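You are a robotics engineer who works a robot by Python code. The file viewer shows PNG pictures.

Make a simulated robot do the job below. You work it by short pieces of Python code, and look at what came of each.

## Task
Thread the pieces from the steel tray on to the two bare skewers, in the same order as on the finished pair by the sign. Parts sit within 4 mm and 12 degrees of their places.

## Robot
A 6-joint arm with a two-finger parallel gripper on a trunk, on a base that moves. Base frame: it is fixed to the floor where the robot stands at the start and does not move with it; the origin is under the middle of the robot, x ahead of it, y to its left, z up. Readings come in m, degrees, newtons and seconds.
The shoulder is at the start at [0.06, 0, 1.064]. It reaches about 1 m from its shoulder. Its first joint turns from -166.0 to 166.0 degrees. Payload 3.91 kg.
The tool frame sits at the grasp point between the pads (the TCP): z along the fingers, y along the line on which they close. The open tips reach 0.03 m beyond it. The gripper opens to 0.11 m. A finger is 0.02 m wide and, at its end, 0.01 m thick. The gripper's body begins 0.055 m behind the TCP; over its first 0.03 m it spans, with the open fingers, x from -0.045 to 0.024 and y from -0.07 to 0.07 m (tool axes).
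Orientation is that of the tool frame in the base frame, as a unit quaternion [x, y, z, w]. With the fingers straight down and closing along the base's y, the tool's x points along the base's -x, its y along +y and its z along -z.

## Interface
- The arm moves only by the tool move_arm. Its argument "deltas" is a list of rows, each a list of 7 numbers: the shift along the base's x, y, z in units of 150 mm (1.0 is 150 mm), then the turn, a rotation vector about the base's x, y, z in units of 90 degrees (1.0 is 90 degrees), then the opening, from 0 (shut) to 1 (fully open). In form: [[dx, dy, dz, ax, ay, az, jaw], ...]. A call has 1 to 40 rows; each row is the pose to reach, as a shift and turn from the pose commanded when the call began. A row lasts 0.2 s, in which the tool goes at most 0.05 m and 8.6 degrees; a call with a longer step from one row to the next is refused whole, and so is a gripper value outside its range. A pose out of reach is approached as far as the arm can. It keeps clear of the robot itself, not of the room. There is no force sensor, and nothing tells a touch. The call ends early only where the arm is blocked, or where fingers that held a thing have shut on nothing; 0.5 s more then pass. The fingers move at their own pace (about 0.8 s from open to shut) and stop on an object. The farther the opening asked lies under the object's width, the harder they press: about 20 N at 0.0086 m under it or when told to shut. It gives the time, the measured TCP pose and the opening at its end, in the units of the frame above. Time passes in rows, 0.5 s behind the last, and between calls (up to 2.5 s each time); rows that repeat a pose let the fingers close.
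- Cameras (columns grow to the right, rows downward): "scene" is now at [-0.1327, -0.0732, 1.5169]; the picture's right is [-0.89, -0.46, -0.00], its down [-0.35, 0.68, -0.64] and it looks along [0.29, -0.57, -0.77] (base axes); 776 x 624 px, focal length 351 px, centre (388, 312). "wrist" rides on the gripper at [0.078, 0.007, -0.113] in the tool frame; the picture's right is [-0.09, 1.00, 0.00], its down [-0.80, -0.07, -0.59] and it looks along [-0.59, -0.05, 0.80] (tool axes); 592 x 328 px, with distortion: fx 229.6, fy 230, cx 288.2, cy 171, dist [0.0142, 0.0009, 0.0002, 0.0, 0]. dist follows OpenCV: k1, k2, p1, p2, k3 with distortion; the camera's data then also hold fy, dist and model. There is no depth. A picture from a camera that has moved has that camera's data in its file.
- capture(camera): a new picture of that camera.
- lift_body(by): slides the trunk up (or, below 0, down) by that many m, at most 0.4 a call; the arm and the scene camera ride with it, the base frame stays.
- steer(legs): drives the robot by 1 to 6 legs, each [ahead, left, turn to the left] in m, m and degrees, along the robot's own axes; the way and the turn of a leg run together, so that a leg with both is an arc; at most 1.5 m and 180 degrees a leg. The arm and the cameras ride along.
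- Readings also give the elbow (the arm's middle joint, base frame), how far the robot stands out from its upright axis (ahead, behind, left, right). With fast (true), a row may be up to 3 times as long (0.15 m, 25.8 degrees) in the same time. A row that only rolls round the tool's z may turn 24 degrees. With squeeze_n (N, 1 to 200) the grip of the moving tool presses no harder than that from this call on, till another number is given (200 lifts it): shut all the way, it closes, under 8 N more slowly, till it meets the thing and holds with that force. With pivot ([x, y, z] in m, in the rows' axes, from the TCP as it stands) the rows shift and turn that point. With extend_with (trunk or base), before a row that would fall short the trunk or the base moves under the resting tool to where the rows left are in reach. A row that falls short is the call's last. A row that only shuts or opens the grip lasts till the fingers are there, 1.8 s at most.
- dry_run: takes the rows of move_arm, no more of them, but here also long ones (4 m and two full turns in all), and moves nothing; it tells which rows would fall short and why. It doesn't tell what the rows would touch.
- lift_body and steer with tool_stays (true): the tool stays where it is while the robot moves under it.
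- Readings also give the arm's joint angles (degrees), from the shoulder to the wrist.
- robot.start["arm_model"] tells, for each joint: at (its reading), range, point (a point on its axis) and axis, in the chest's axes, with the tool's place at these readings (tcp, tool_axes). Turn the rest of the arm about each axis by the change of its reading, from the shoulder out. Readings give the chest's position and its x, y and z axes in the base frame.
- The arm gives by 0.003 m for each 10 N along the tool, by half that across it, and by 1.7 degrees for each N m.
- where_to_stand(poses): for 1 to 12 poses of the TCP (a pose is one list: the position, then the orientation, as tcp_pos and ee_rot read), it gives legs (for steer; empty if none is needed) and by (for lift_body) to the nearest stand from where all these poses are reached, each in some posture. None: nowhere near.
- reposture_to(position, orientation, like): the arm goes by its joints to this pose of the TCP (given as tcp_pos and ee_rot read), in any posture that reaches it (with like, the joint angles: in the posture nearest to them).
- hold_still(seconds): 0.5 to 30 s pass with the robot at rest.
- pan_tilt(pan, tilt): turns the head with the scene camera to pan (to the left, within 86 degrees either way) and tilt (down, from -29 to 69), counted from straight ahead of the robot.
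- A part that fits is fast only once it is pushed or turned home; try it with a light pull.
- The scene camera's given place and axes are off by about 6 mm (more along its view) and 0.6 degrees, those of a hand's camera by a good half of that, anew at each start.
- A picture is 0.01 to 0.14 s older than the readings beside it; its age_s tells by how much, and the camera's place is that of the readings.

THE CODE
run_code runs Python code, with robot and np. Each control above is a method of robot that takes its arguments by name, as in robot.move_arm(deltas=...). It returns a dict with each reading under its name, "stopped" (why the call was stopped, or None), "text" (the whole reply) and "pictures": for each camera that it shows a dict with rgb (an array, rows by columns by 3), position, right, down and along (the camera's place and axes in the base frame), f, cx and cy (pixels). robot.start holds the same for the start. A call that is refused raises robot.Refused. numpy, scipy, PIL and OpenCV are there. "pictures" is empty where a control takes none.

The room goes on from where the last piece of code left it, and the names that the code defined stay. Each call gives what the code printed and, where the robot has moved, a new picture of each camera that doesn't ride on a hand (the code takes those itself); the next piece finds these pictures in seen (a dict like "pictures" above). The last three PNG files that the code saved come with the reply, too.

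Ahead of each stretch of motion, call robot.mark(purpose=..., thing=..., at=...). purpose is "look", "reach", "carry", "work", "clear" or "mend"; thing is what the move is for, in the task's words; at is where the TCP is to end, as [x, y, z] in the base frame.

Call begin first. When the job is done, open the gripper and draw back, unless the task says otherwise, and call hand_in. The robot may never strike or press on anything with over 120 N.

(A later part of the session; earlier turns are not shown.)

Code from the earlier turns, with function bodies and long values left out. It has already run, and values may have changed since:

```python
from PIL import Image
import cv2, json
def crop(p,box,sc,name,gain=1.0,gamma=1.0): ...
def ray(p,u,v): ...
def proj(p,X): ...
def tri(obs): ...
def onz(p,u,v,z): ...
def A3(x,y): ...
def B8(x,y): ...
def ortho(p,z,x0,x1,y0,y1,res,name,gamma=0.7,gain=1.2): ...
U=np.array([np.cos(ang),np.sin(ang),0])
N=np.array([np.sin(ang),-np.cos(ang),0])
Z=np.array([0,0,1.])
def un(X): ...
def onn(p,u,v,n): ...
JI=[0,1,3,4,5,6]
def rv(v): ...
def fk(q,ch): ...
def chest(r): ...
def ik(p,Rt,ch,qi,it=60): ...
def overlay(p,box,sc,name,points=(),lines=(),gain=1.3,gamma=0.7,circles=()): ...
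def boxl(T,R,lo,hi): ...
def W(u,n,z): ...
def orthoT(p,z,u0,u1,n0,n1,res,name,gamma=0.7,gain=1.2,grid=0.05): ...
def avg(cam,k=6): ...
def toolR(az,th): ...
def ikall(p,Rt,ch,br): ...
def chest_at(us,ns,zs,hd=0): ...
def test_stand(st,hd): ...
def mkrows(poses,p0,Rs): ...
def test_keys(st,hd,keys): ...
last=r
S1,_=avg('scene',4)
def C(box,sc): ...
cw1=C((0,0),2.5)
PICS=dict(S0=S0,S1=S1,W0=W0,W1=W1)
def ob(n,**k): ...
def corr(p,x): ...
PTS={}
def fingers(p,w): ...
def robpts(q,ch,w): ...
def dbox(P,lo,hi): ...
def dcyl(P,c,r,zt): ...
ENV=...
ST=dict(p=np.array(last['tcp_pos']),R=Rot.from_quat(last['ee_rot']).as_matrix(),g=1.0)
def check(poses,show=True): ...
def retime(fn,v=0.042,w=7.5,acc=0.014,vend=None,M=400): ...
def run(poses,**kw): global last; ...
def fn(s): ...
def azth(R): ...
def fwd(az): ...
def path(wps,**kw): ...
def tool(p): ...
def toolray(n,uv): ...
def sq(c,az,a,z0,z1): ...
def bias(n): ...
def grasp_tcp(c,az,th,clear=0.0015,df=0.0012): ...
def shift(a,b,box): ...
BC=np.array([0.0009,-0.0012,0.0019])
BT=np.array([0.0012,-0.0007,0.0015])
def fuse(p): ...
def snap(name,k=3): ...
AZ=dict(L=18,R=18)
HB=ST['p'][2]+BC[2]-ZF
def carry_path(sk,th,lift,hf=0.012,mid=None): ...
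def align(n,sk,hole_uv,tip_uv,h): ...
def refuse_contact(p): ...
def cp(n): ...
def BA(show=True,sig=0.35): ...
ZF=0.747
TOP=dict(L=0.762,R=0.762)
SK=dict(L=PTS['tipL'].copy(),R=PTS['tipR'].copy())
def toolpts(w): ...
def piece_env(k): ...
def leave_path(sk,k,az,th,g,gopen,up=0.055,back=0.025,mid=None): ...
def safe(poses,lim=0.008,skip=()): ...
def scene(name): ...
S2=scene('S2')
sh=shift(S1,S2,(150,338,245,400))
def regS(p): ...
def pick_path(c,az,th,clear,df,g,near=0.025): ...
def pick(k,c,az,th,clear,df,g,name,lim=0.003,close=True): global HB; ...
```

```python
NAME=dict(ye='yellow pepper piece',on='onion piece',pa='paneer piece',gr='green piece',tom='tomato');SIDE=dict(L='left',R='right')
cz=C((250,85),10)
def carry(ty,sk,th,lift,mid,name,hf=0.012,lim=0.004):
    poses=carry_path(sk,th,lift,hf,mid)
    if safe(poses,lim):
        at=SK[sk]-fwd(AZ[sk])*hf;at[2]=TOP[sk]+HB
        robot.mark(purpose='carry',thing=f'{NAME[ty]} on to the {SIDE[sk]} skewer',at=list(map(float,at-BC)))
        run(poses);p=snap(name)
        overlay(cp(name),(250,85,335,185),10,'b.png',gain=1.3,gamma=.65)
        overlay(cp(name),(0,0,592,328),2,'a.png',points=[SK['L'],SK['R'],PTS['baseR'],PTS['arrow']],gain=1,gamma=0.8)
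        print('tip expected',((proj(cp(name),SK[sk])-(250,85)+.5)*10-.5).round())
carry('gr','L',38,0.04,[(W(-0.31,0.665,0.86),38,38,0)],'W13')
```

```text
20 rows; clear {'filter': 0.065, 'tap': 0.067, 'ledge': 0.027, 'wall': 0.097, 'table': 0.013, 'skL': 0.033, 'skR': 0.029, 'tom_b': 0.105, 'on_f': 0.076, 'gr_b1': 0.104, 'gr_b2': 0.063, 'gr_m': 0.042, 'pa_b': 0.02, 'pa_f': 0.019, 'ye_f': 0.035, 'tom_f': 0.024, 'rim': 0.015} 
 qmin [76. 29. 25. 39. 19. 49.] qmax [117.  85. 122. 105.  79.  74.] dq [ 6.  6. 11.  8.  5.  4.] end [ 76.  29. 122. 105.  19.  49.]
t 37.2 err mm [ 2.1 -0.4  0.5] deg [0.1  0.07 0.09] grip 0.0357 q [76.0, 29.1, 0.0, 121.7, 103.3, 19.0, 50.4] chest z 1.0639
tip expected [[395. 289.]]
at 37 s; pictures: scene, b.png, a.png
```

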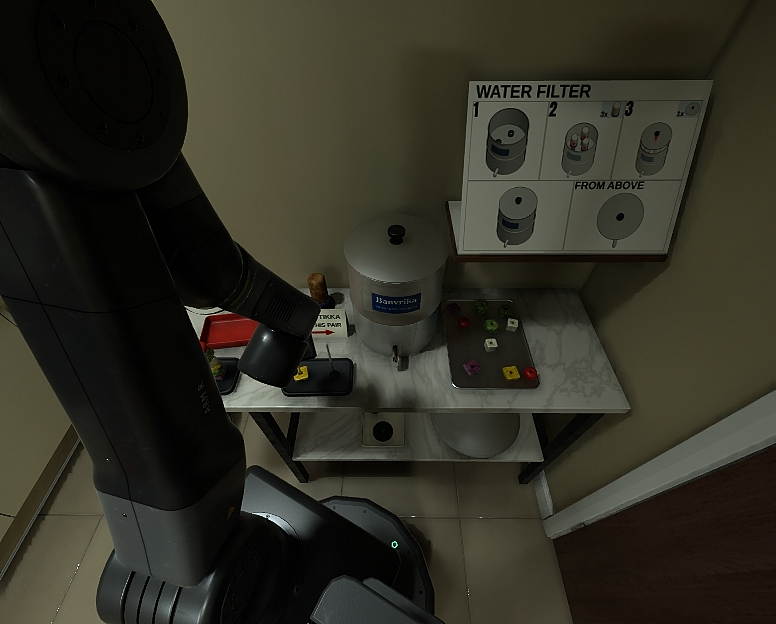

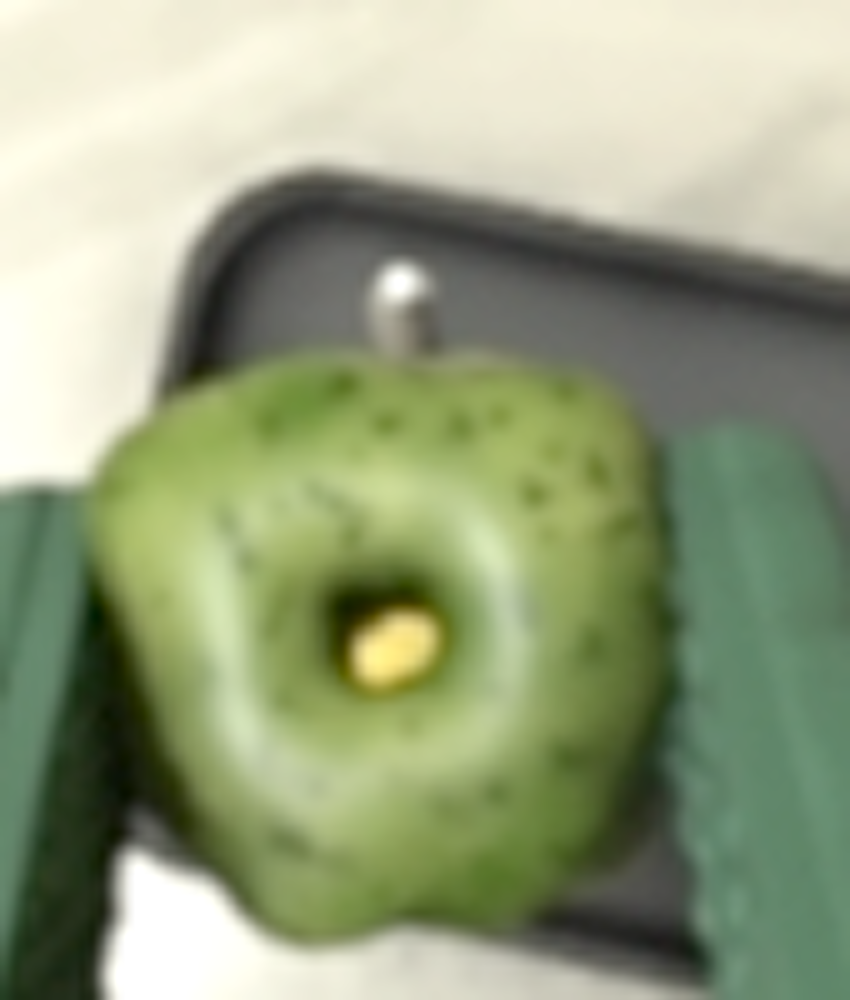

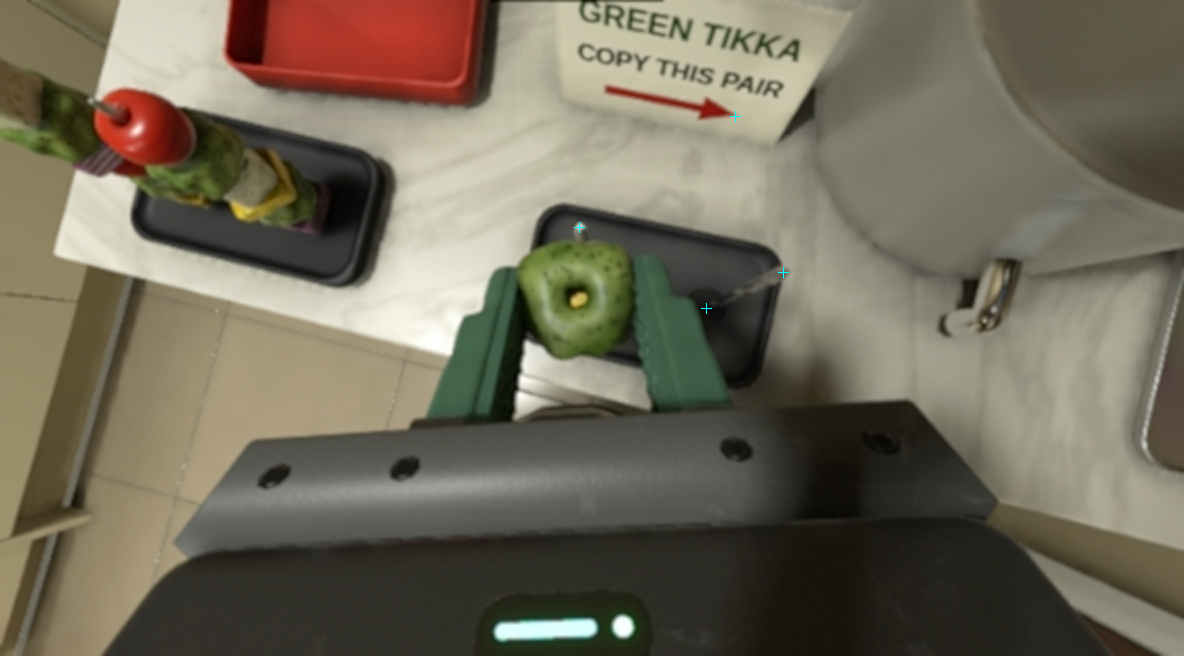

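```python
def over(n,sk,hole,tip,h,name):
    az,th=azth(ST['R']);tg=align(n,sk,cz(*hole),cz(*tip),h)
    run(path([(tg-Z*0.003-fwd(az)*0.005,az,th,0),(tg-Z*0.008,az,th,0)],v=0.015,acc=0.006));snap(name)
    overlay(cp(name),(250,85,335,185),10,'b.png',gain=1.5,gamma=.6)
    p=cp(name);t,R=tool(PICS[name]);H=onz(p,*cz(*hole),t[2]-HB+h);H[2]=SK[sk][2]
    print('tip should show at',((proj(p,H)-(250,85)+.5)*10-.5).round())
over('W13','L',(394,647),(402,286),0.012,'W14')
```

```text
hole f,left 12.7 -0.3 tip [0.1707 0.6302 0.894 ] dev [-0.5  0.3  0. ]
t 38.5 err mm [ 0.2 -0.4  0.4] deg [0.1  0.07 0.09] grip 0.0357 q [73.1, 32.2, 0.0, 117.5, 103.7, 17.4, 52.7] chest z 1.0639
tip should show at [[405. 672.]]
at 39 s; pictures: scene, b.png
```

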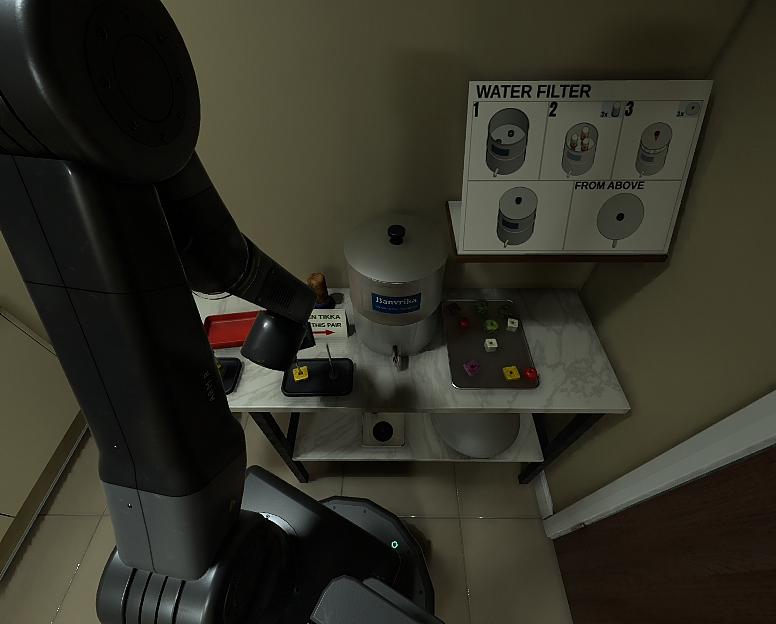

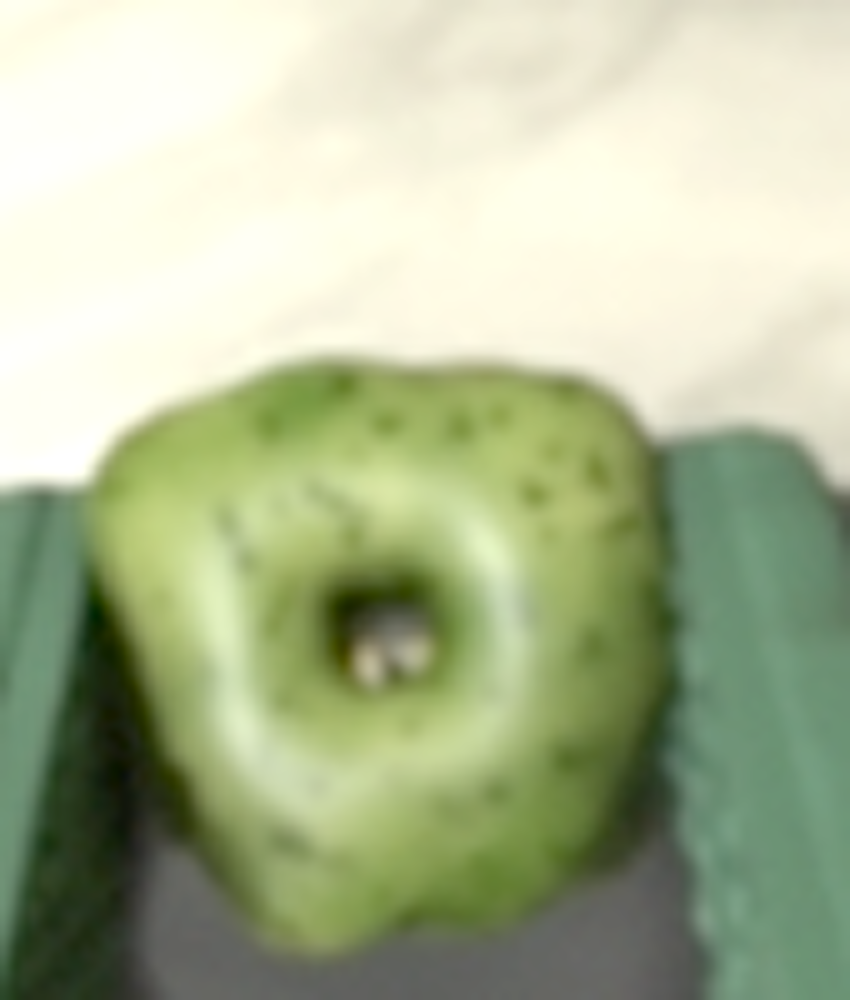

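```python
def slide(sk,name,dl=0,df=0,press=0.001):
    az,th=azth(ST['R']);p0=ST['p'].copy();z1=TOP[sk]-press+HB-BC[2];D=p0[2]-z1
    off=np.cross(Z,fwd(az))*dl+fwd(az)*df
    s=np.linspace(0,D,600);mid=(s[1:]+s[:-1])/2
    vel=np.minimum.reduce([np.sqrt(2*0.003*mid),np.interp(mid,[0.015,0.045],[0.006,0.018]),np.sqrt(2*0.0022*(D-mid))])
    t=np.r_[0,np.cumsum(np.diff(s)/vel)];n=int(np.ceil(t[-1]))
    poses=[(p0+off-Z*np.interp(t[-1]*k/n,t,s),ST['R'].copy(),0.0) for k in range(1,n+1)]
    if safe(poses,0.004,skip=('stack'+sk,)):
        run(poses);p=snap(name);refuse_contact(p)
        print('underside z',last['tcp_pos'][2]+BT[2]-HB,'expected',TOP[sk])
        overlay(cp(name),(200,0,480,230),4,'b.png',points=[SK['L'],SK['R'],PTS['baseR']],gain=1.3)
slide('L','W15',dl=0.0003)
```

```text
15 rows; clear {'table': 0.03, 'sign': 0.102, 'skL': 0.009, 'skR': 0.016, 'stackL': 0.0, 'stackR': 0.032} 
 qmin [ 73.  32. 118. 104.  17.   1.] qmax [ 81.  60. 120. 143.  37.  53.] dq [1. 4. 0. 6. 3. 7.] end [ 81.  60. 119. 143.  37.   1.]
t 41.7 err mm [1.5 0.6 2.2] deg [-0.11 -0.02  0.24] grip 0.0357 q [80.7, 59.9, 0.0, 119.0, 143.5, 37.3, 0.7] chest z 1.0641
underside z 0.7727554217067278 expected 0.772
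at 42 s; pictures: scene, b.png
```

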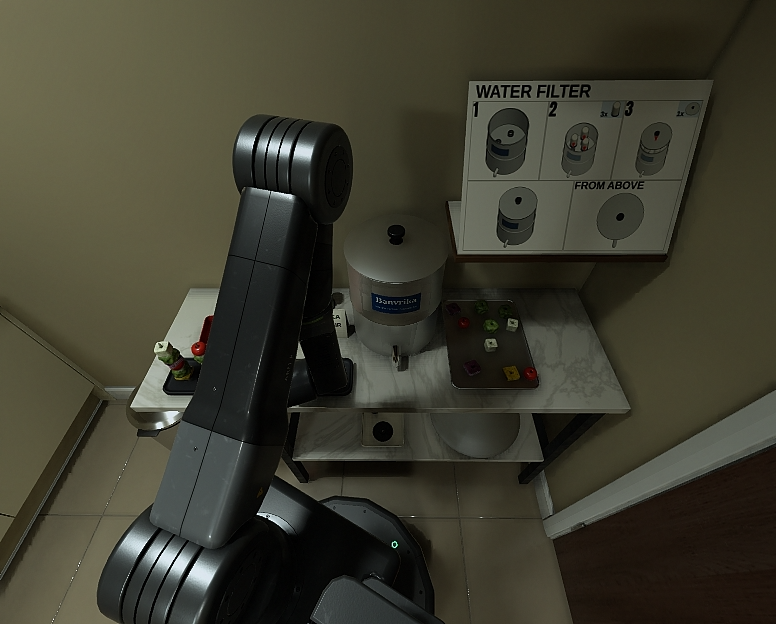

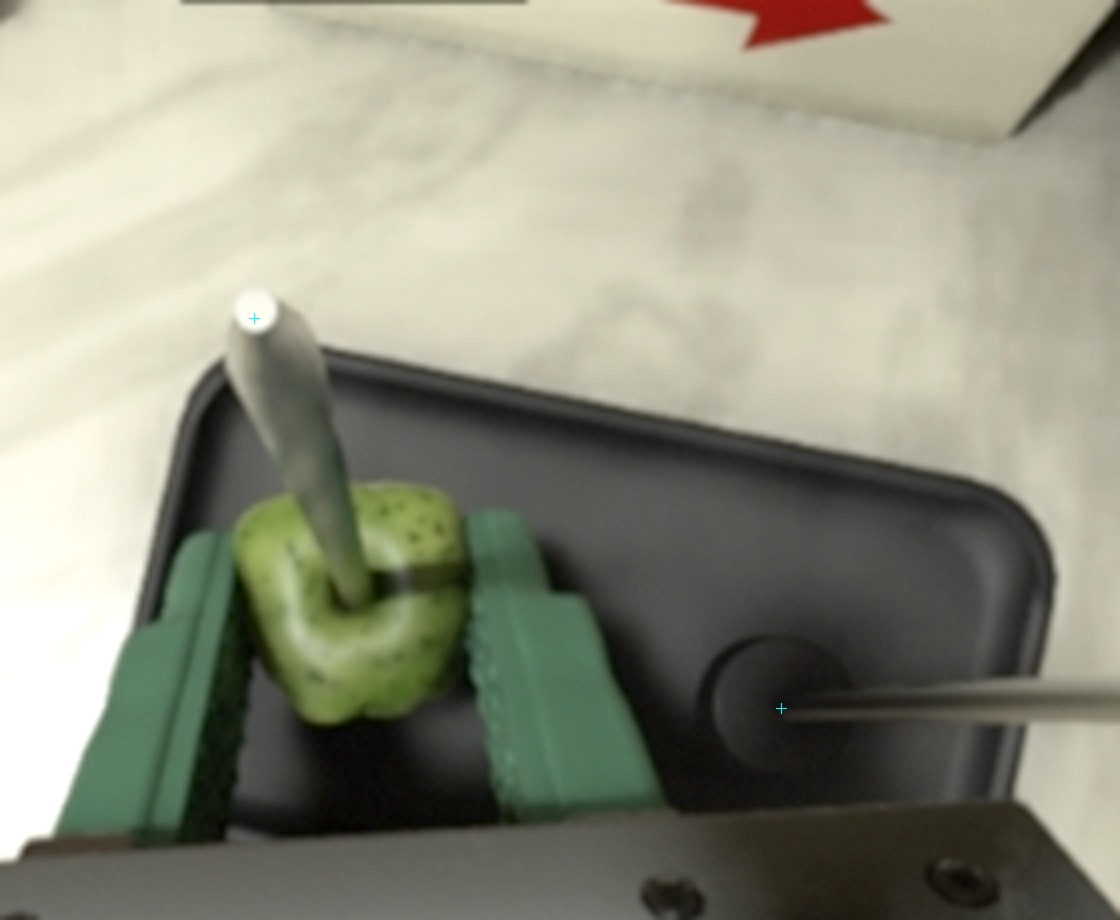

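```python
def probe(k,azs,ths,g,clear=0.003,df=0.002,ups=(0,0.01,0.025,0.04)):
    ch=chest(last)
    for th in ths:
        for az in azs:
            m={e:9 for e in ENV};qq=None
            for up in ups:
                q,e=ikall(grasp_tcp(PTS[k],az,th,clear,df)+Z*up,toolR(az,th),ch,(50,50,90))
                if qq is None:qq=q;e0=e
                P=robpts(q,ch,g*.11);Pn=np.c_[P[:,:3]@U,P[:,:3]@N,P[:,2]]
                for n,f in ENV.items():m[n]=min(m[n],(f(Pn)-P[:,3]).min())
            print(az,th,qq[JI].round(),round(e0,4),{n:round(float(v),4) for n,v in m.items() if v<0.035 and n not in(k,'table')})
probe('tom_f',(-45,-30,-20,0,20,35,45,55),(38,),0.36)
for k in ('tom_f',):
    orthoT(cp('W2'),.768,-.43,-.31,.59,.69,.00015,'a.png',.6,1.5,grid=0.02)
orthoT(cp('W4'),.769,-.40,-.21,.75,.89,.00016,'b.png',.5,2.2,grid=0.02)
```

```text
-45 38 [113.  68.  70.  44.   5. 132.] 0.0 {'ye_f': 0.0025, 'rim': -0.0025}
-30 38 [118.  69.  67.  59.  18. 102.] 0.0 {'ye_f': -0.0, 'rim': -0.0017}
-20 38 [120.  69.  64.  58.  26.  94.] 0.0 {'ye_f': -0.0023, 'rim': -0.0028}
0 38 [123.  72.  57.  52.  43.  83.] 0.0 {'ye_f': -0.0037, 'rim': -0.0022}
20 38 [124.  76.  46.  45.  59.  75.] 0.0 {'ye_f': -0.0023, 'rim': -0.0027}
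35 38 [124.  80.  37.  40.  72.  68.] 0.0 {'ye_f': 0.0013, 'rim': -0.0025}
45 38 [123.  83.  30.  37.  80.  64.] 0.0 {'ye_f': 0.0032, 'rim': -0.0029}
55 38 [122.  87.  23.  34.  89.  59.] 0.0 {'ye_f': 0.0058, 'rim': -0.0031}
at 42 s; pictures: a.png, b.png
```

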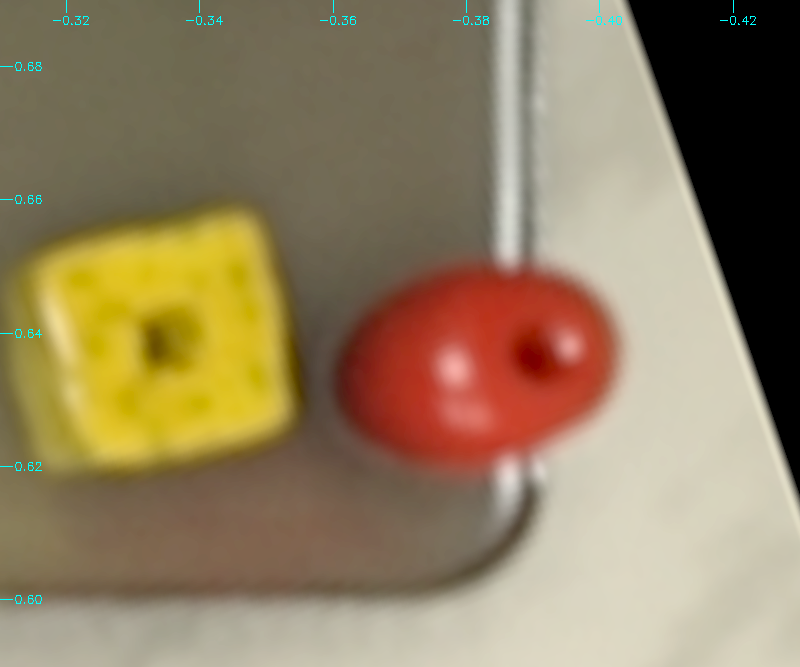

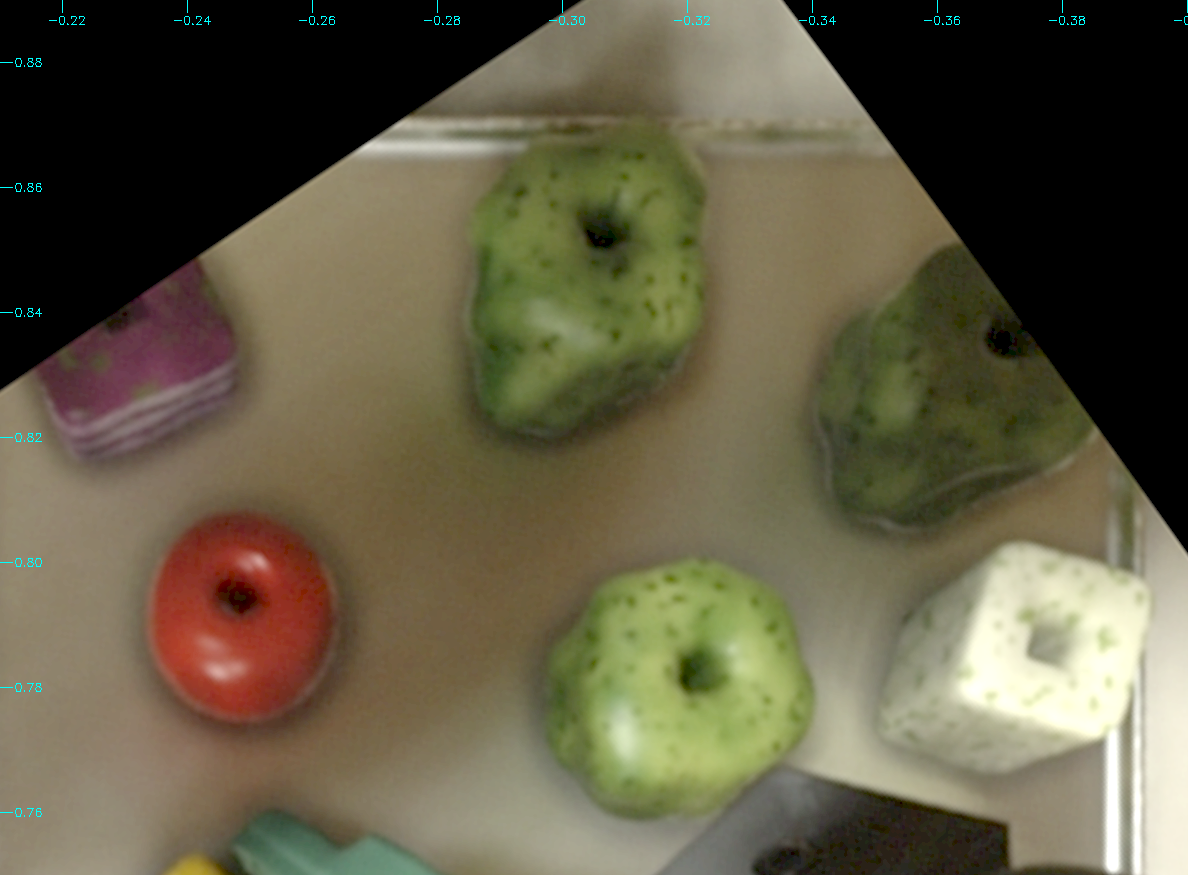

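```python
ENV['rim']=lambda P:np.min([dbox(P,(-.413,.6,.7),(-.406,.89,.751)),dbox(P,(-.201,.6,.7),(-.194,.89,.751)),dbox(P,(-.412,.882,.7),(-.195,.892,.751)),dbox(P,(-.412,.6,.7),(-.195,.609,.751))],axis=0)
def leave(ty,sk,k,az,th,g,gopen,name,h,mid=None,up=0.055,back=0.025,lim=0.008):
    TOP[sk]+=h
    poses=leave_path(sk,k,az,th,g,gopen,up,back,mid)
    if safe(poses,lim,skip=('stack'+sk,)):
        robot.mark(purpose='clear',thing=f'{NAME[ty]} on the {SIDE[sk]} skewer',at=list(map(float,ST['p'])))
        run(poses[:1]);snap(name+'r')
        robot.mark(purpose='reach',thing=NAME[k.split('_')[0]]+' on the steel tray',at=list(map(float,grasp_tcp(PTS[k],az,th,.003)-BC)))
        run(poses[1:]);snap(name)
        c=un(PTS[k]);im=orthoT(cp(name),c[2],c[0]-.06,c[0]+.06,c[1]-.05,c[1]+.05,.000125,None,.65,1.2,grid=0.02)
        cv2.drawMarker(im,(480,400),(0,255,255),cv2.MARKER_CROSS,11,1);Image.fromarray(im).save('b.png')
        s=scene('S'+name[1:]);th_=np.linspace(0,2*np.pi,30)
        overlay(regS(s),(145,330,365,402),7,'a.png',points=[SK['L'],SK['R']]+[np.r_[SK[x][:2],TOP[x]] for x in 'LR'])
    else: TOP[sk]-=h
def fromortho(k,x,y):
    c=un(PTS[k]);return W(c[0]-(x-480)*.000125,c[1]-(y-400)*.000125,c[2])
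leave('gr','L','tom_f',50,38,0.37,0.47,'W16',0.0265)
```

```text
20 rows; clear {'filter': 0.091, 'tap': 0.045, 'ledge': 0.11, 'wall': 0.044, 'table': 0.03, 'sign': 0.098, 'skL': 0.02, 'skR': 0.016, 'on_f': 0.072, 'pa_f': 0.092, 'ye_f': 0.054, 'tom_f': 0.034, 'rim': 0.051, 'stackL': 0.002, 'stackR': 0.022} 
 qmin [81. 48. 25. 35. 33. -3.] qmax [125.  81. 126. 144.  89.  63.] dq [ 7.  5. 11. 16.  7. 12.] end [125.  81.  25.  35.  89.  63.]
t 42.5 err mm [1.5 0.  0.9] deg [ 0.05 -0.03  0.11] grip 0.0513 q [80.7, 60.2, 0.0, 119.0, 143.6, 37.5, 0.6] chest z 1.0641
t 46.8 err mm [-0.2  2.   1.3] deg [-0.05 -0.13 -0.04] grip 0.0406 q [124.7, 80.7, 0.0, 26.7, 35.0, 88.8, 62.4] chest z 1.0646
at 47 s; pictures: scene, b.png, a.png
```

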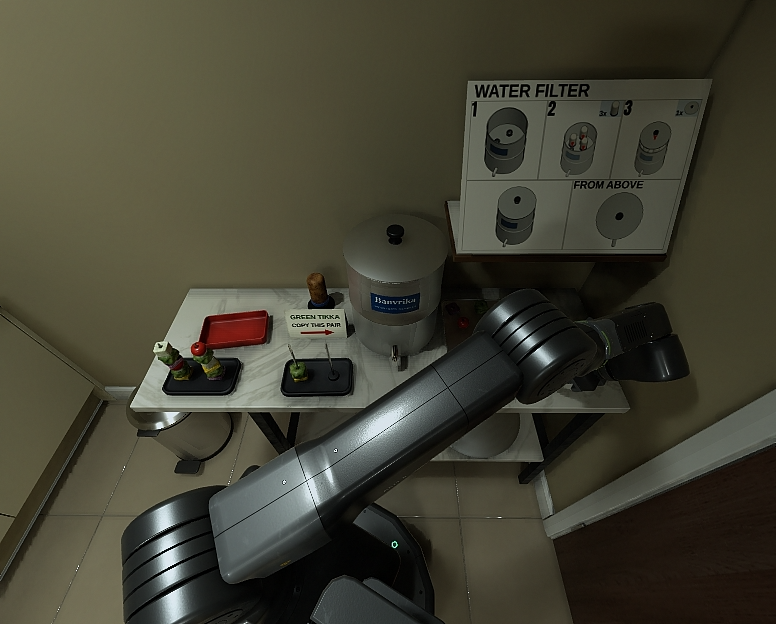

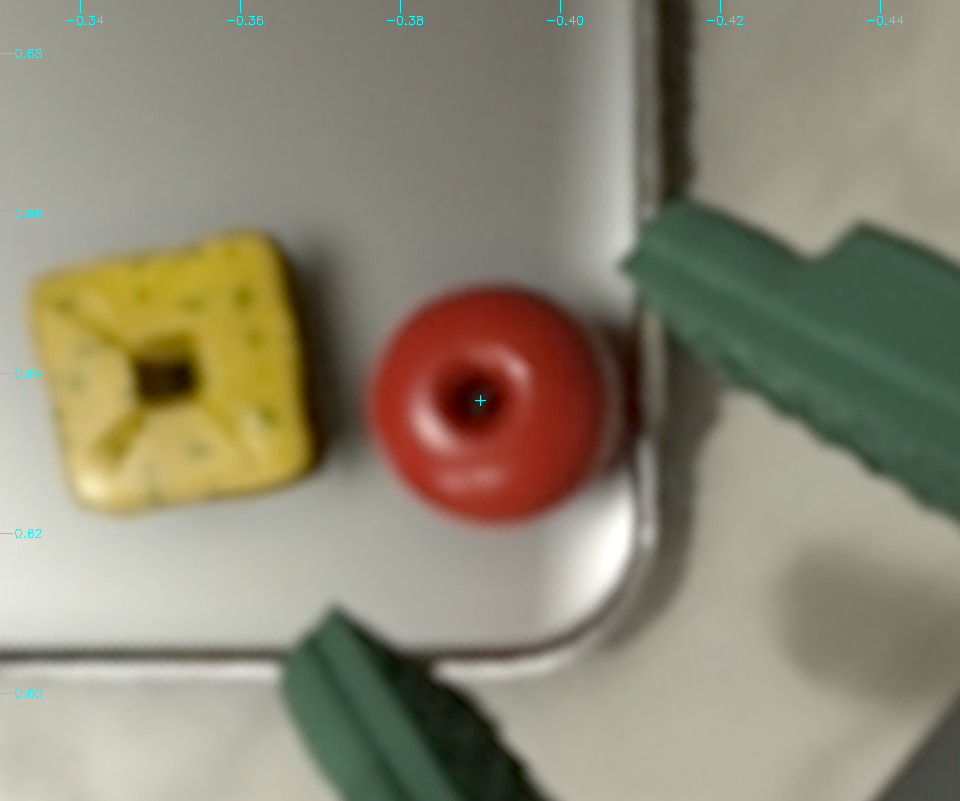

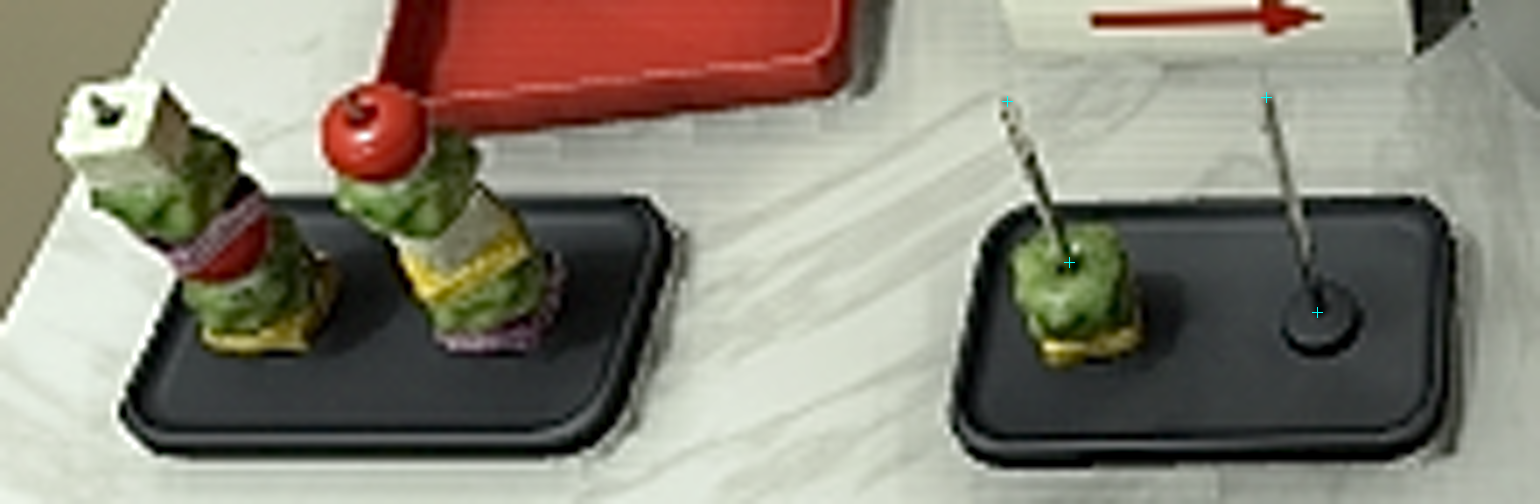

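```python
pick('tom_f',fromortho('tom_f',473,400),50,38,.005,.0012,0.37,'W17',lim=0.0005)
```

```text
7 rows; clear {'ledge': 0.099, 'wall': 0.046, 'table': 0.008, 'on_f': 0.091, 'gr_m': 0.119, 'pa_b': 0.104, 'pa_f': 0.085, 'ye_f': 0.005, 'tom_f': 0.005, 'rim': -0.001} 
 qmin [123.  81.  27.  35.  84.  61.] qmax [125.  84.  28.  36.  89.  63.] dq [1. 1. 1. 0. 2. 0.] end [123.  84.  28.  36.  84.  61.]
NOT RUN every row is in reach {'rim': np.float64(-0.0008772117375749344)}
at 47 s; pictures: scene
```

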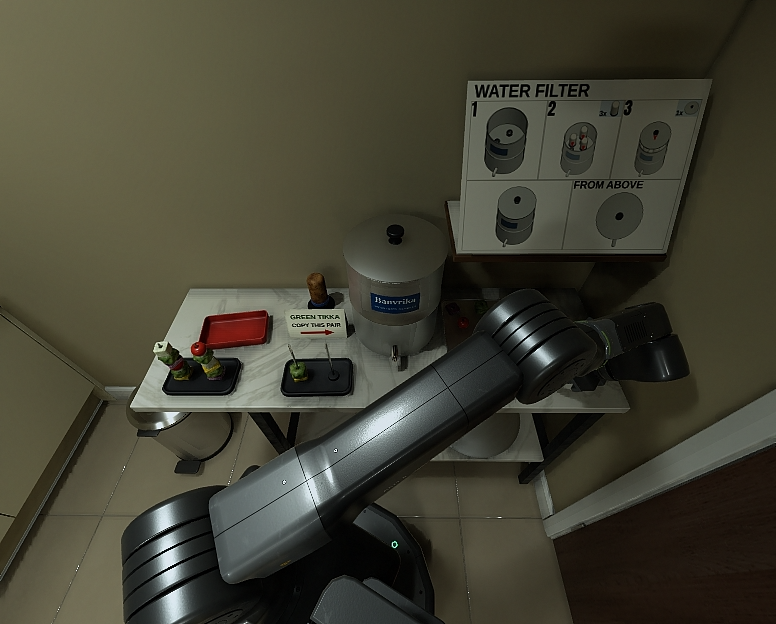

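```python
_check=check
def check(poses,show=True): return _check([(p+BC,R,g) for p,R,g in poses],show)
pick('tom_f',PTS['tom_f'],50,38,.006,.001,0.37,'W17',lim=0.001)
```

```text
7 rows; clear {'ledge': 0.097, 'wall': 0.047, 'table': 0.011, 'on_f': 0.09, 'gr_m': 0.117, 'pa_b': 0.102, 'pa_f': 0.083, 'ye_f': 0.006, 'tom_f': 0.006, 'rim': 0.002} 
 qmin [122.  81.  27.  35.  84.  61.] qmax [125.  84.  29.  36.  89.  63.] dq [1. 1. 1. 0. 2. 0.] end [122.  84.  28.  36.  84.  61.]
t 49.9 err mm [ 0.2  0.4 -0.8] deg [ 0.33 -0.11 -0.04] grip 0.0298 q [122.6, 84.3, 0.0, 27.8, 35.5, 84.0, 61.5] chest z 1.0646
at 50 s; pictures: scene, a.png
```

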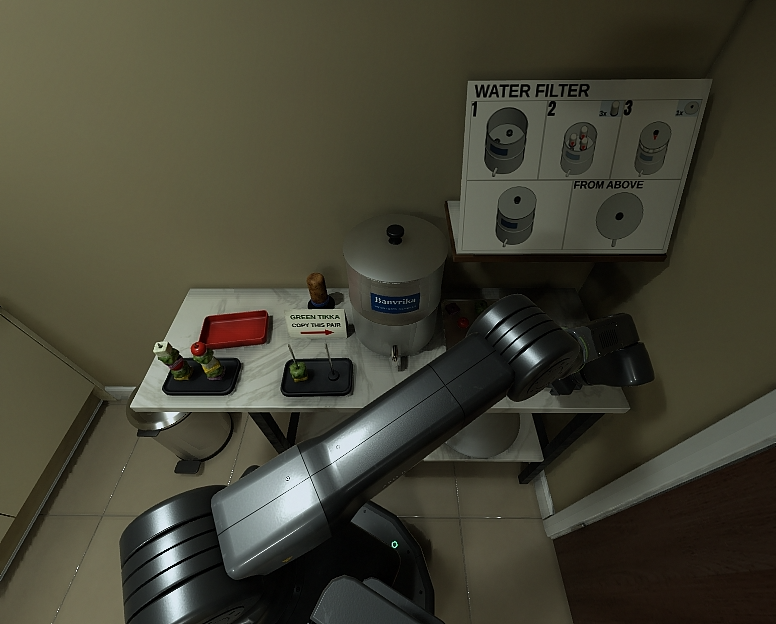

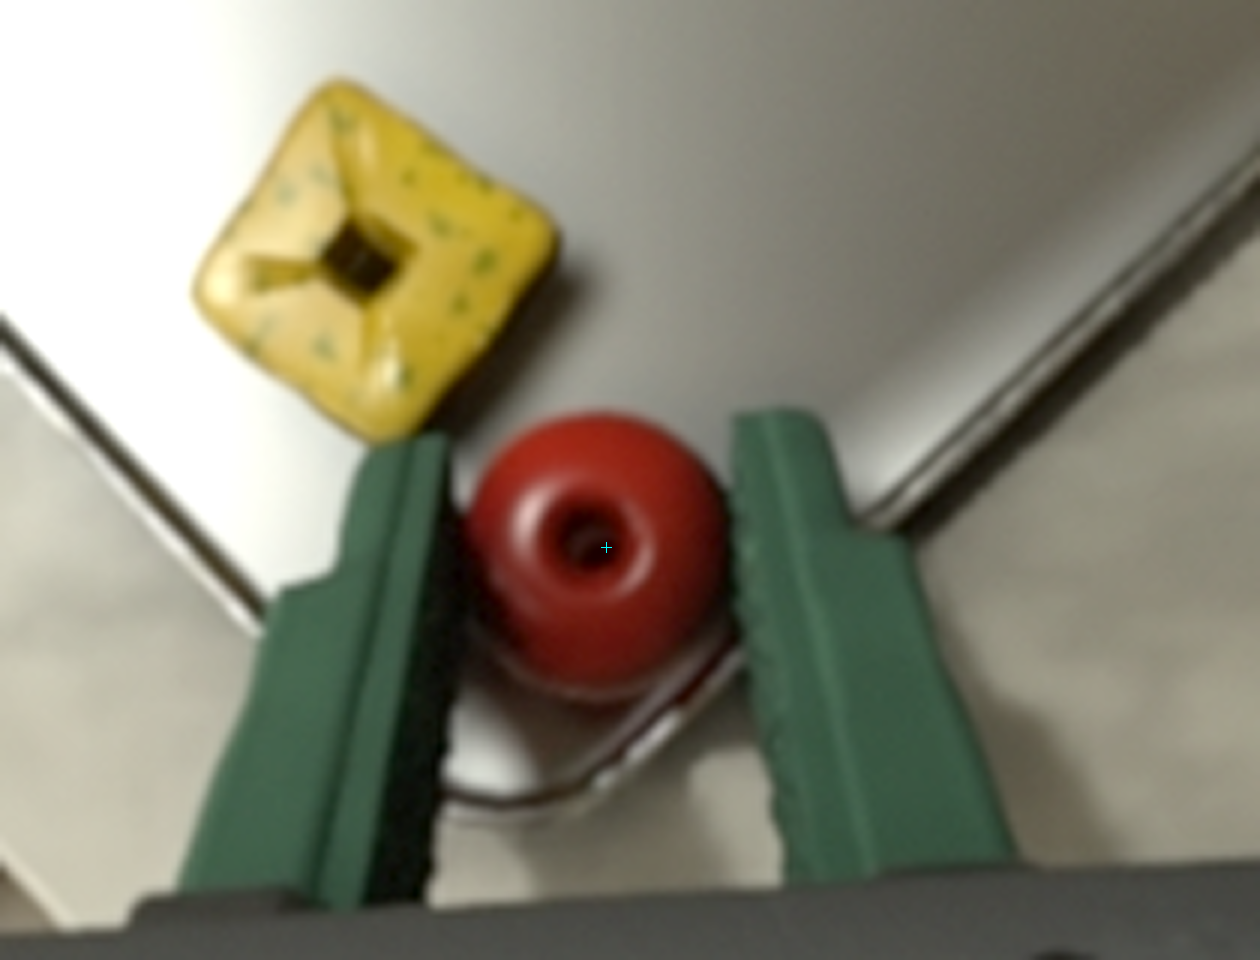

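```python
carry('tom','L',38,0.035,[(W(-0.32,0.615,0.855),43,38,0)],'W18',hf=0.0105)
```

```text
20 rows; clear {'filter': 0.06, 'tap': 0.068, 'ledge': 0.097, 'wall': 0.062, 'table': 0.017, 'skL': 0.035, 'skR': 0.031, 'on_f': 0.087, 'gr_m': 0.119, 'pa_b': 0.107, 'pa_f': 0.084, 'ye_f': 0.012, 'rim': 0.008, 'stackL': 0.114} 
 qmin [75. 28. 28. 35. 18. 54.] qmax [123.  84. 121. 101.  85.  66.] dq [ 6.  6. 10.  7.  6.  3.] end [ 75.  28. 121. 101.  18.  54.]
t 54.6 err mm [0.5 0.1 1.6] deg [ 0.16 -0.05  0.19] grip 0.0298 q [75.2, 28.3, 0.0, 121.2, 100.5, 18.5, 54.1] chest z 1.0636
tip expected [[392. 312.]]
at 55 s; pictures: scene, b.png, a.png
```

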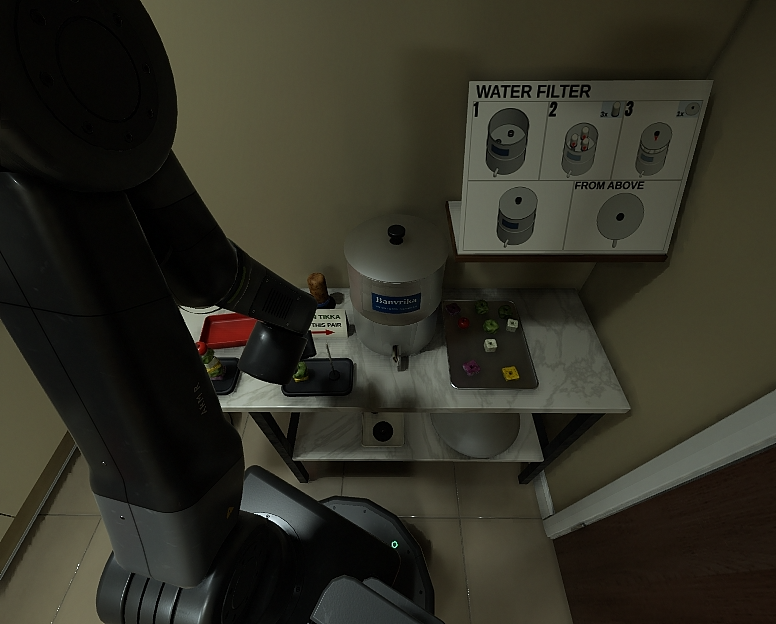

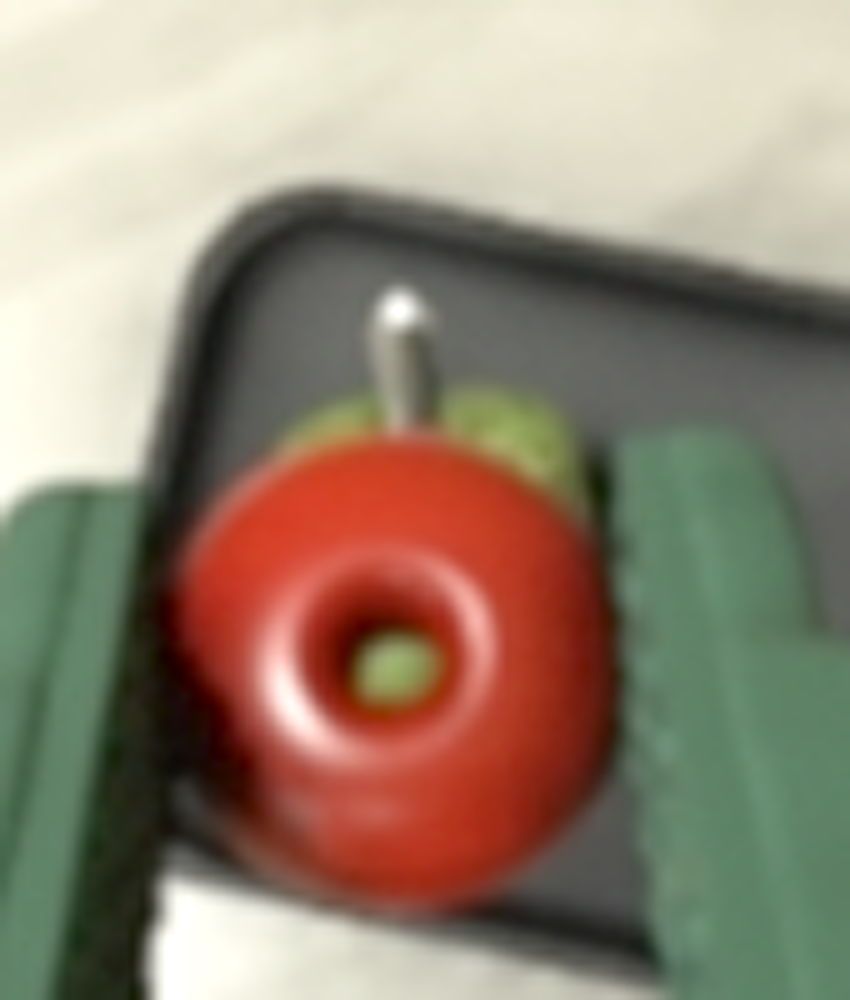

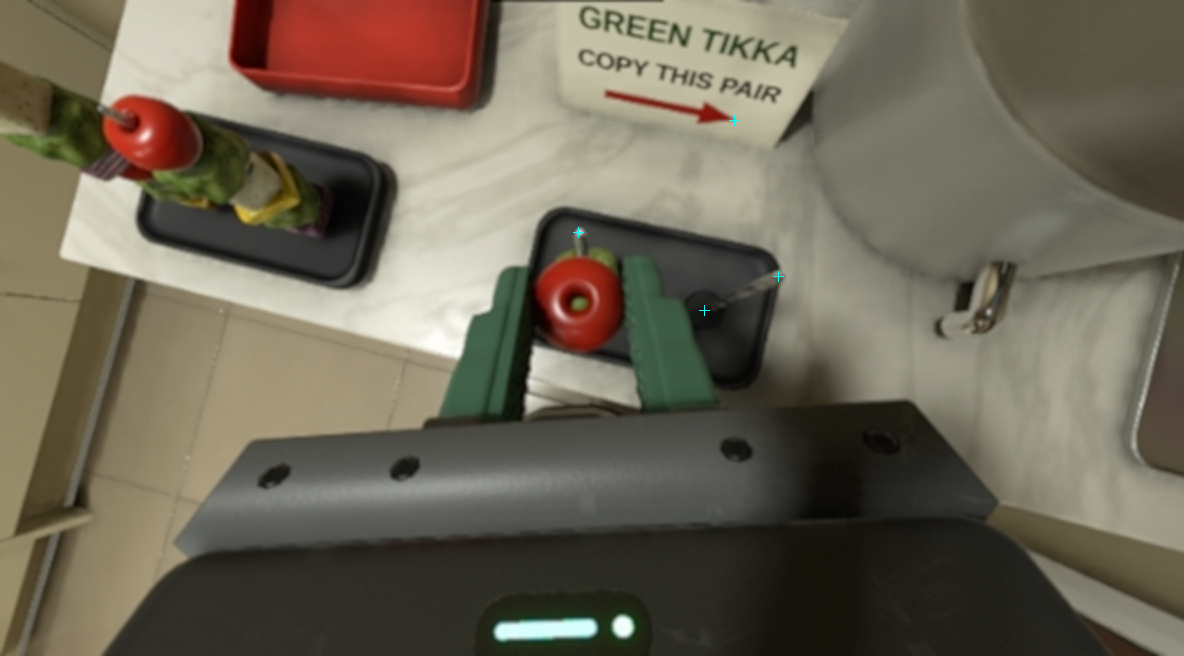

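```python
over('W18','L',(396,668),(399,311),0.012,'W19')
```

```text
hole f,left 11.6 -0.1 tip [0.1706 0.6301 0.894 ] dev [-0.5  0.2  0. ]
t 55.8 err mm [1.1 0.2 1.8] deg [0.12 0.1  0.14] grip 0.0298 q [72.2, 31.5, 0.0, 117.1, 100.8, 16.7, 56.5] chest z 1.0636
tip should show at [[407. 692.]]
at 56 s; pictures: scene, b.png
```

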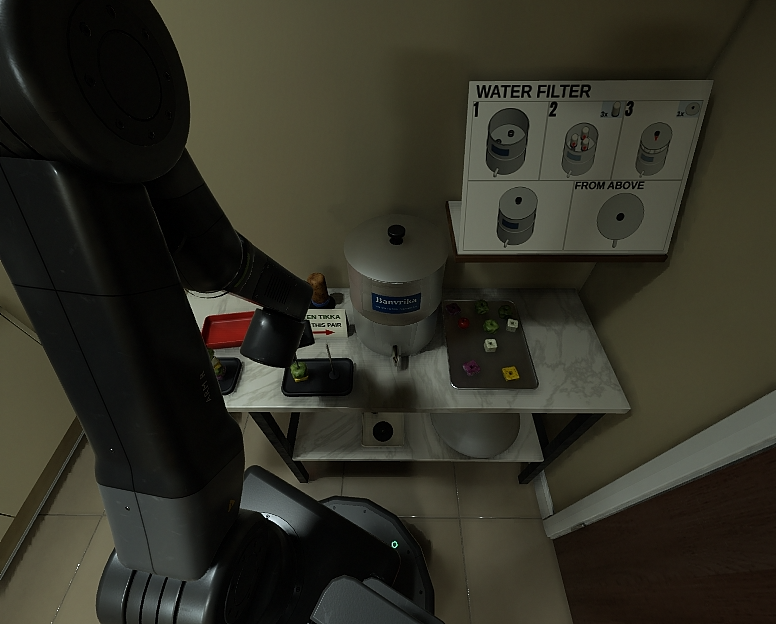

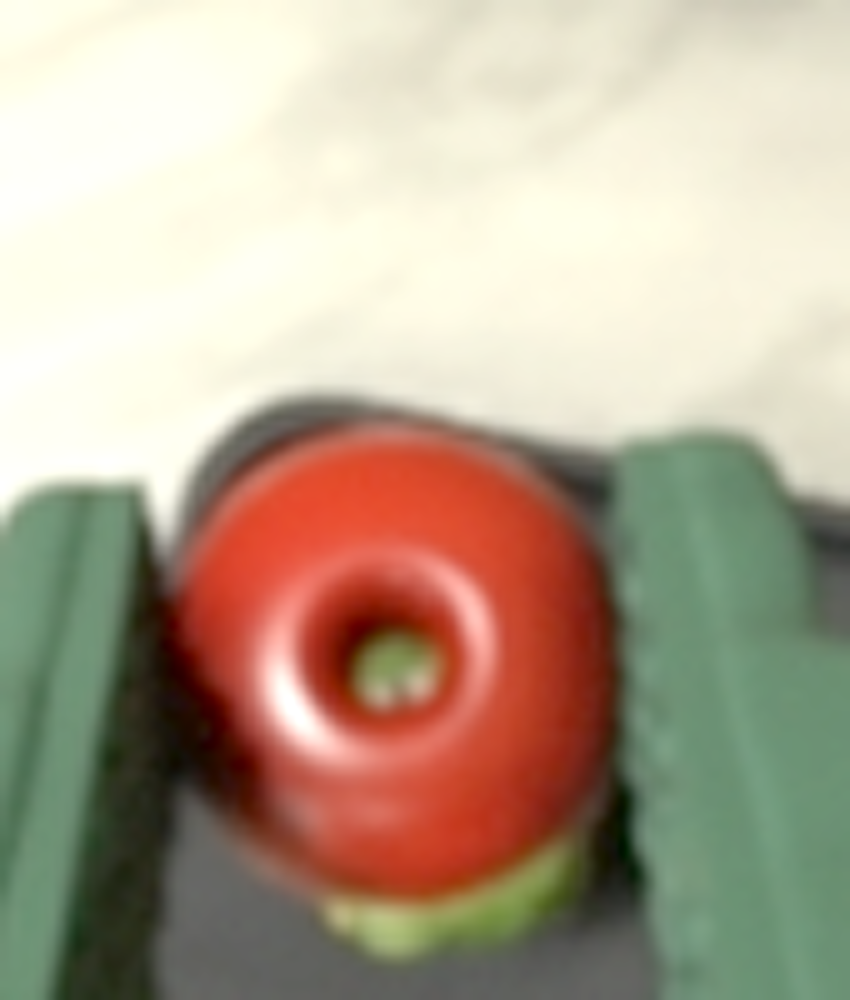

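```python
slide('L','W20',dl=0.0003,press=0.003)
```

```text
14 rows; clear {'table': 0.06, 'sign': 0.099, 'skL': 0.01, 'skR': 0.016, 'stackL': 0.003, 'stackR': 0.051} 
 qmin [ 72.  32. 117. 101.  17.   7.] qmax [ 80.  54. 119. 139.  33.  56.] dq [1. 3. 0. 6. 2. 7.] end [ 80.  54. 119. 139.  33.   7.]
t 58.8 err mm [1.2 1.2 3. ] deg [ 0.05 -0.03  0.11] grip 0.0298 q [80.0, 54.0, 0.0, 119.5, 139.2, 32.9, 6.9] chest z 1.0638
underside z 0.7980554217067279 expected 0.7985
at 59 s; pictures: scene, b.png
```

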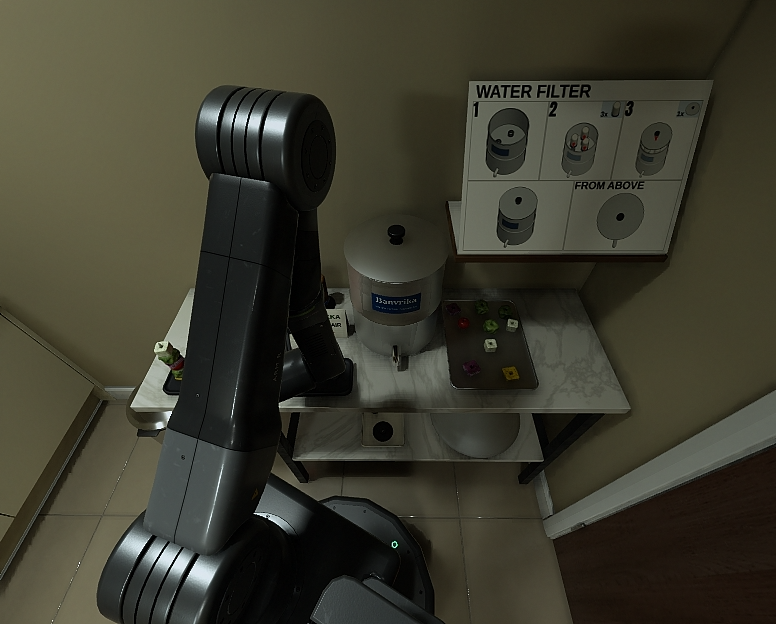

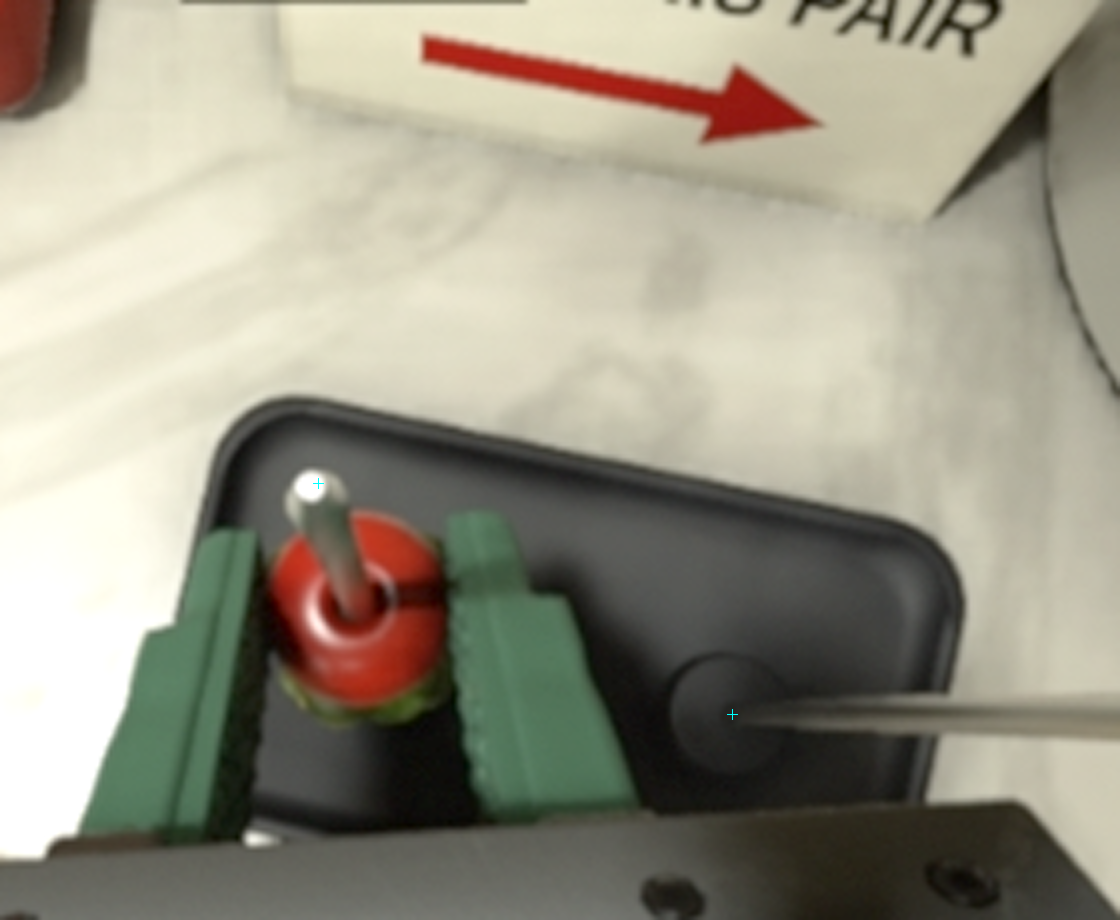

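```python
TOP['L']=0.798
leave('tom','L','on_f',22,38,0.42,0.42,'W21',0.026)
def scale(a,b,c,r0,r1):
    f=lambda p:p['rgb'].astype(np.float32)@np.array([.6,.2,.2],np.float32)
    yy,xx=np.mgrid[:328,:592];rr=np.hypot(xx-c[0],yy-c[1]);mk=((rr>r0)&(rr<r1)).astype(np.uint8)
    M=np.eye(2,3,dtype=np.float32);cc,M=cv2.findTransformECC(f(a),f(b),M,cv2.MOTION_AFFINE,(3,200,1e-6),mk,1);return np.sqrt(np.linalg.det(M[:,:2])),cc
im=np.hstack([PICS[n]['rgb'][105:190,250:335] for n in('W20','W21r')]);crop(im,(0,0,170,85),8,'c.png',1.3,.7)
```

```text
17 rows; clear {'filter': 0.094, 'tap': 0.049, 'ledge': 0.104, 'table': 0.06, 'sign': 0.096, 'skL': 0.018, 'skR': 0.016, 'on_f': 0.046, 'gr_m': 0.114, 'pa_f': 0.067, 'ye_f': 0.058, 'rim': 0.054, 'stackL': -0.001, 'stackR': 0.046} 
 qmin [80. 46. 72. 51. 32.  5.] qmax [118.  62. 126. 139.  50.  67.] dq [ 7.  3.  6. 13.  3. 10.] end [118.  62.  72.  51.  50.  67.]
t 59.6 err mm [1.5 1.  1.3] deg [ 0.05 -0.03  0.11] grip 0.0459 q [80.0, 54.3, 0.0, 119.6, 139.5, 33.3, 6.4] chest z 1.0651
t 63.3 err mm [0.7 2.2 0.3] deg [-0.02 -0.17  0.15] grip 0.0459 q [118.2, 61.5, 0.0, 72.4, 52.0, 49.9, 66.6] chest z 1.0643
at 63 s; pictures: scene, b.png, a.png, c.png
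```

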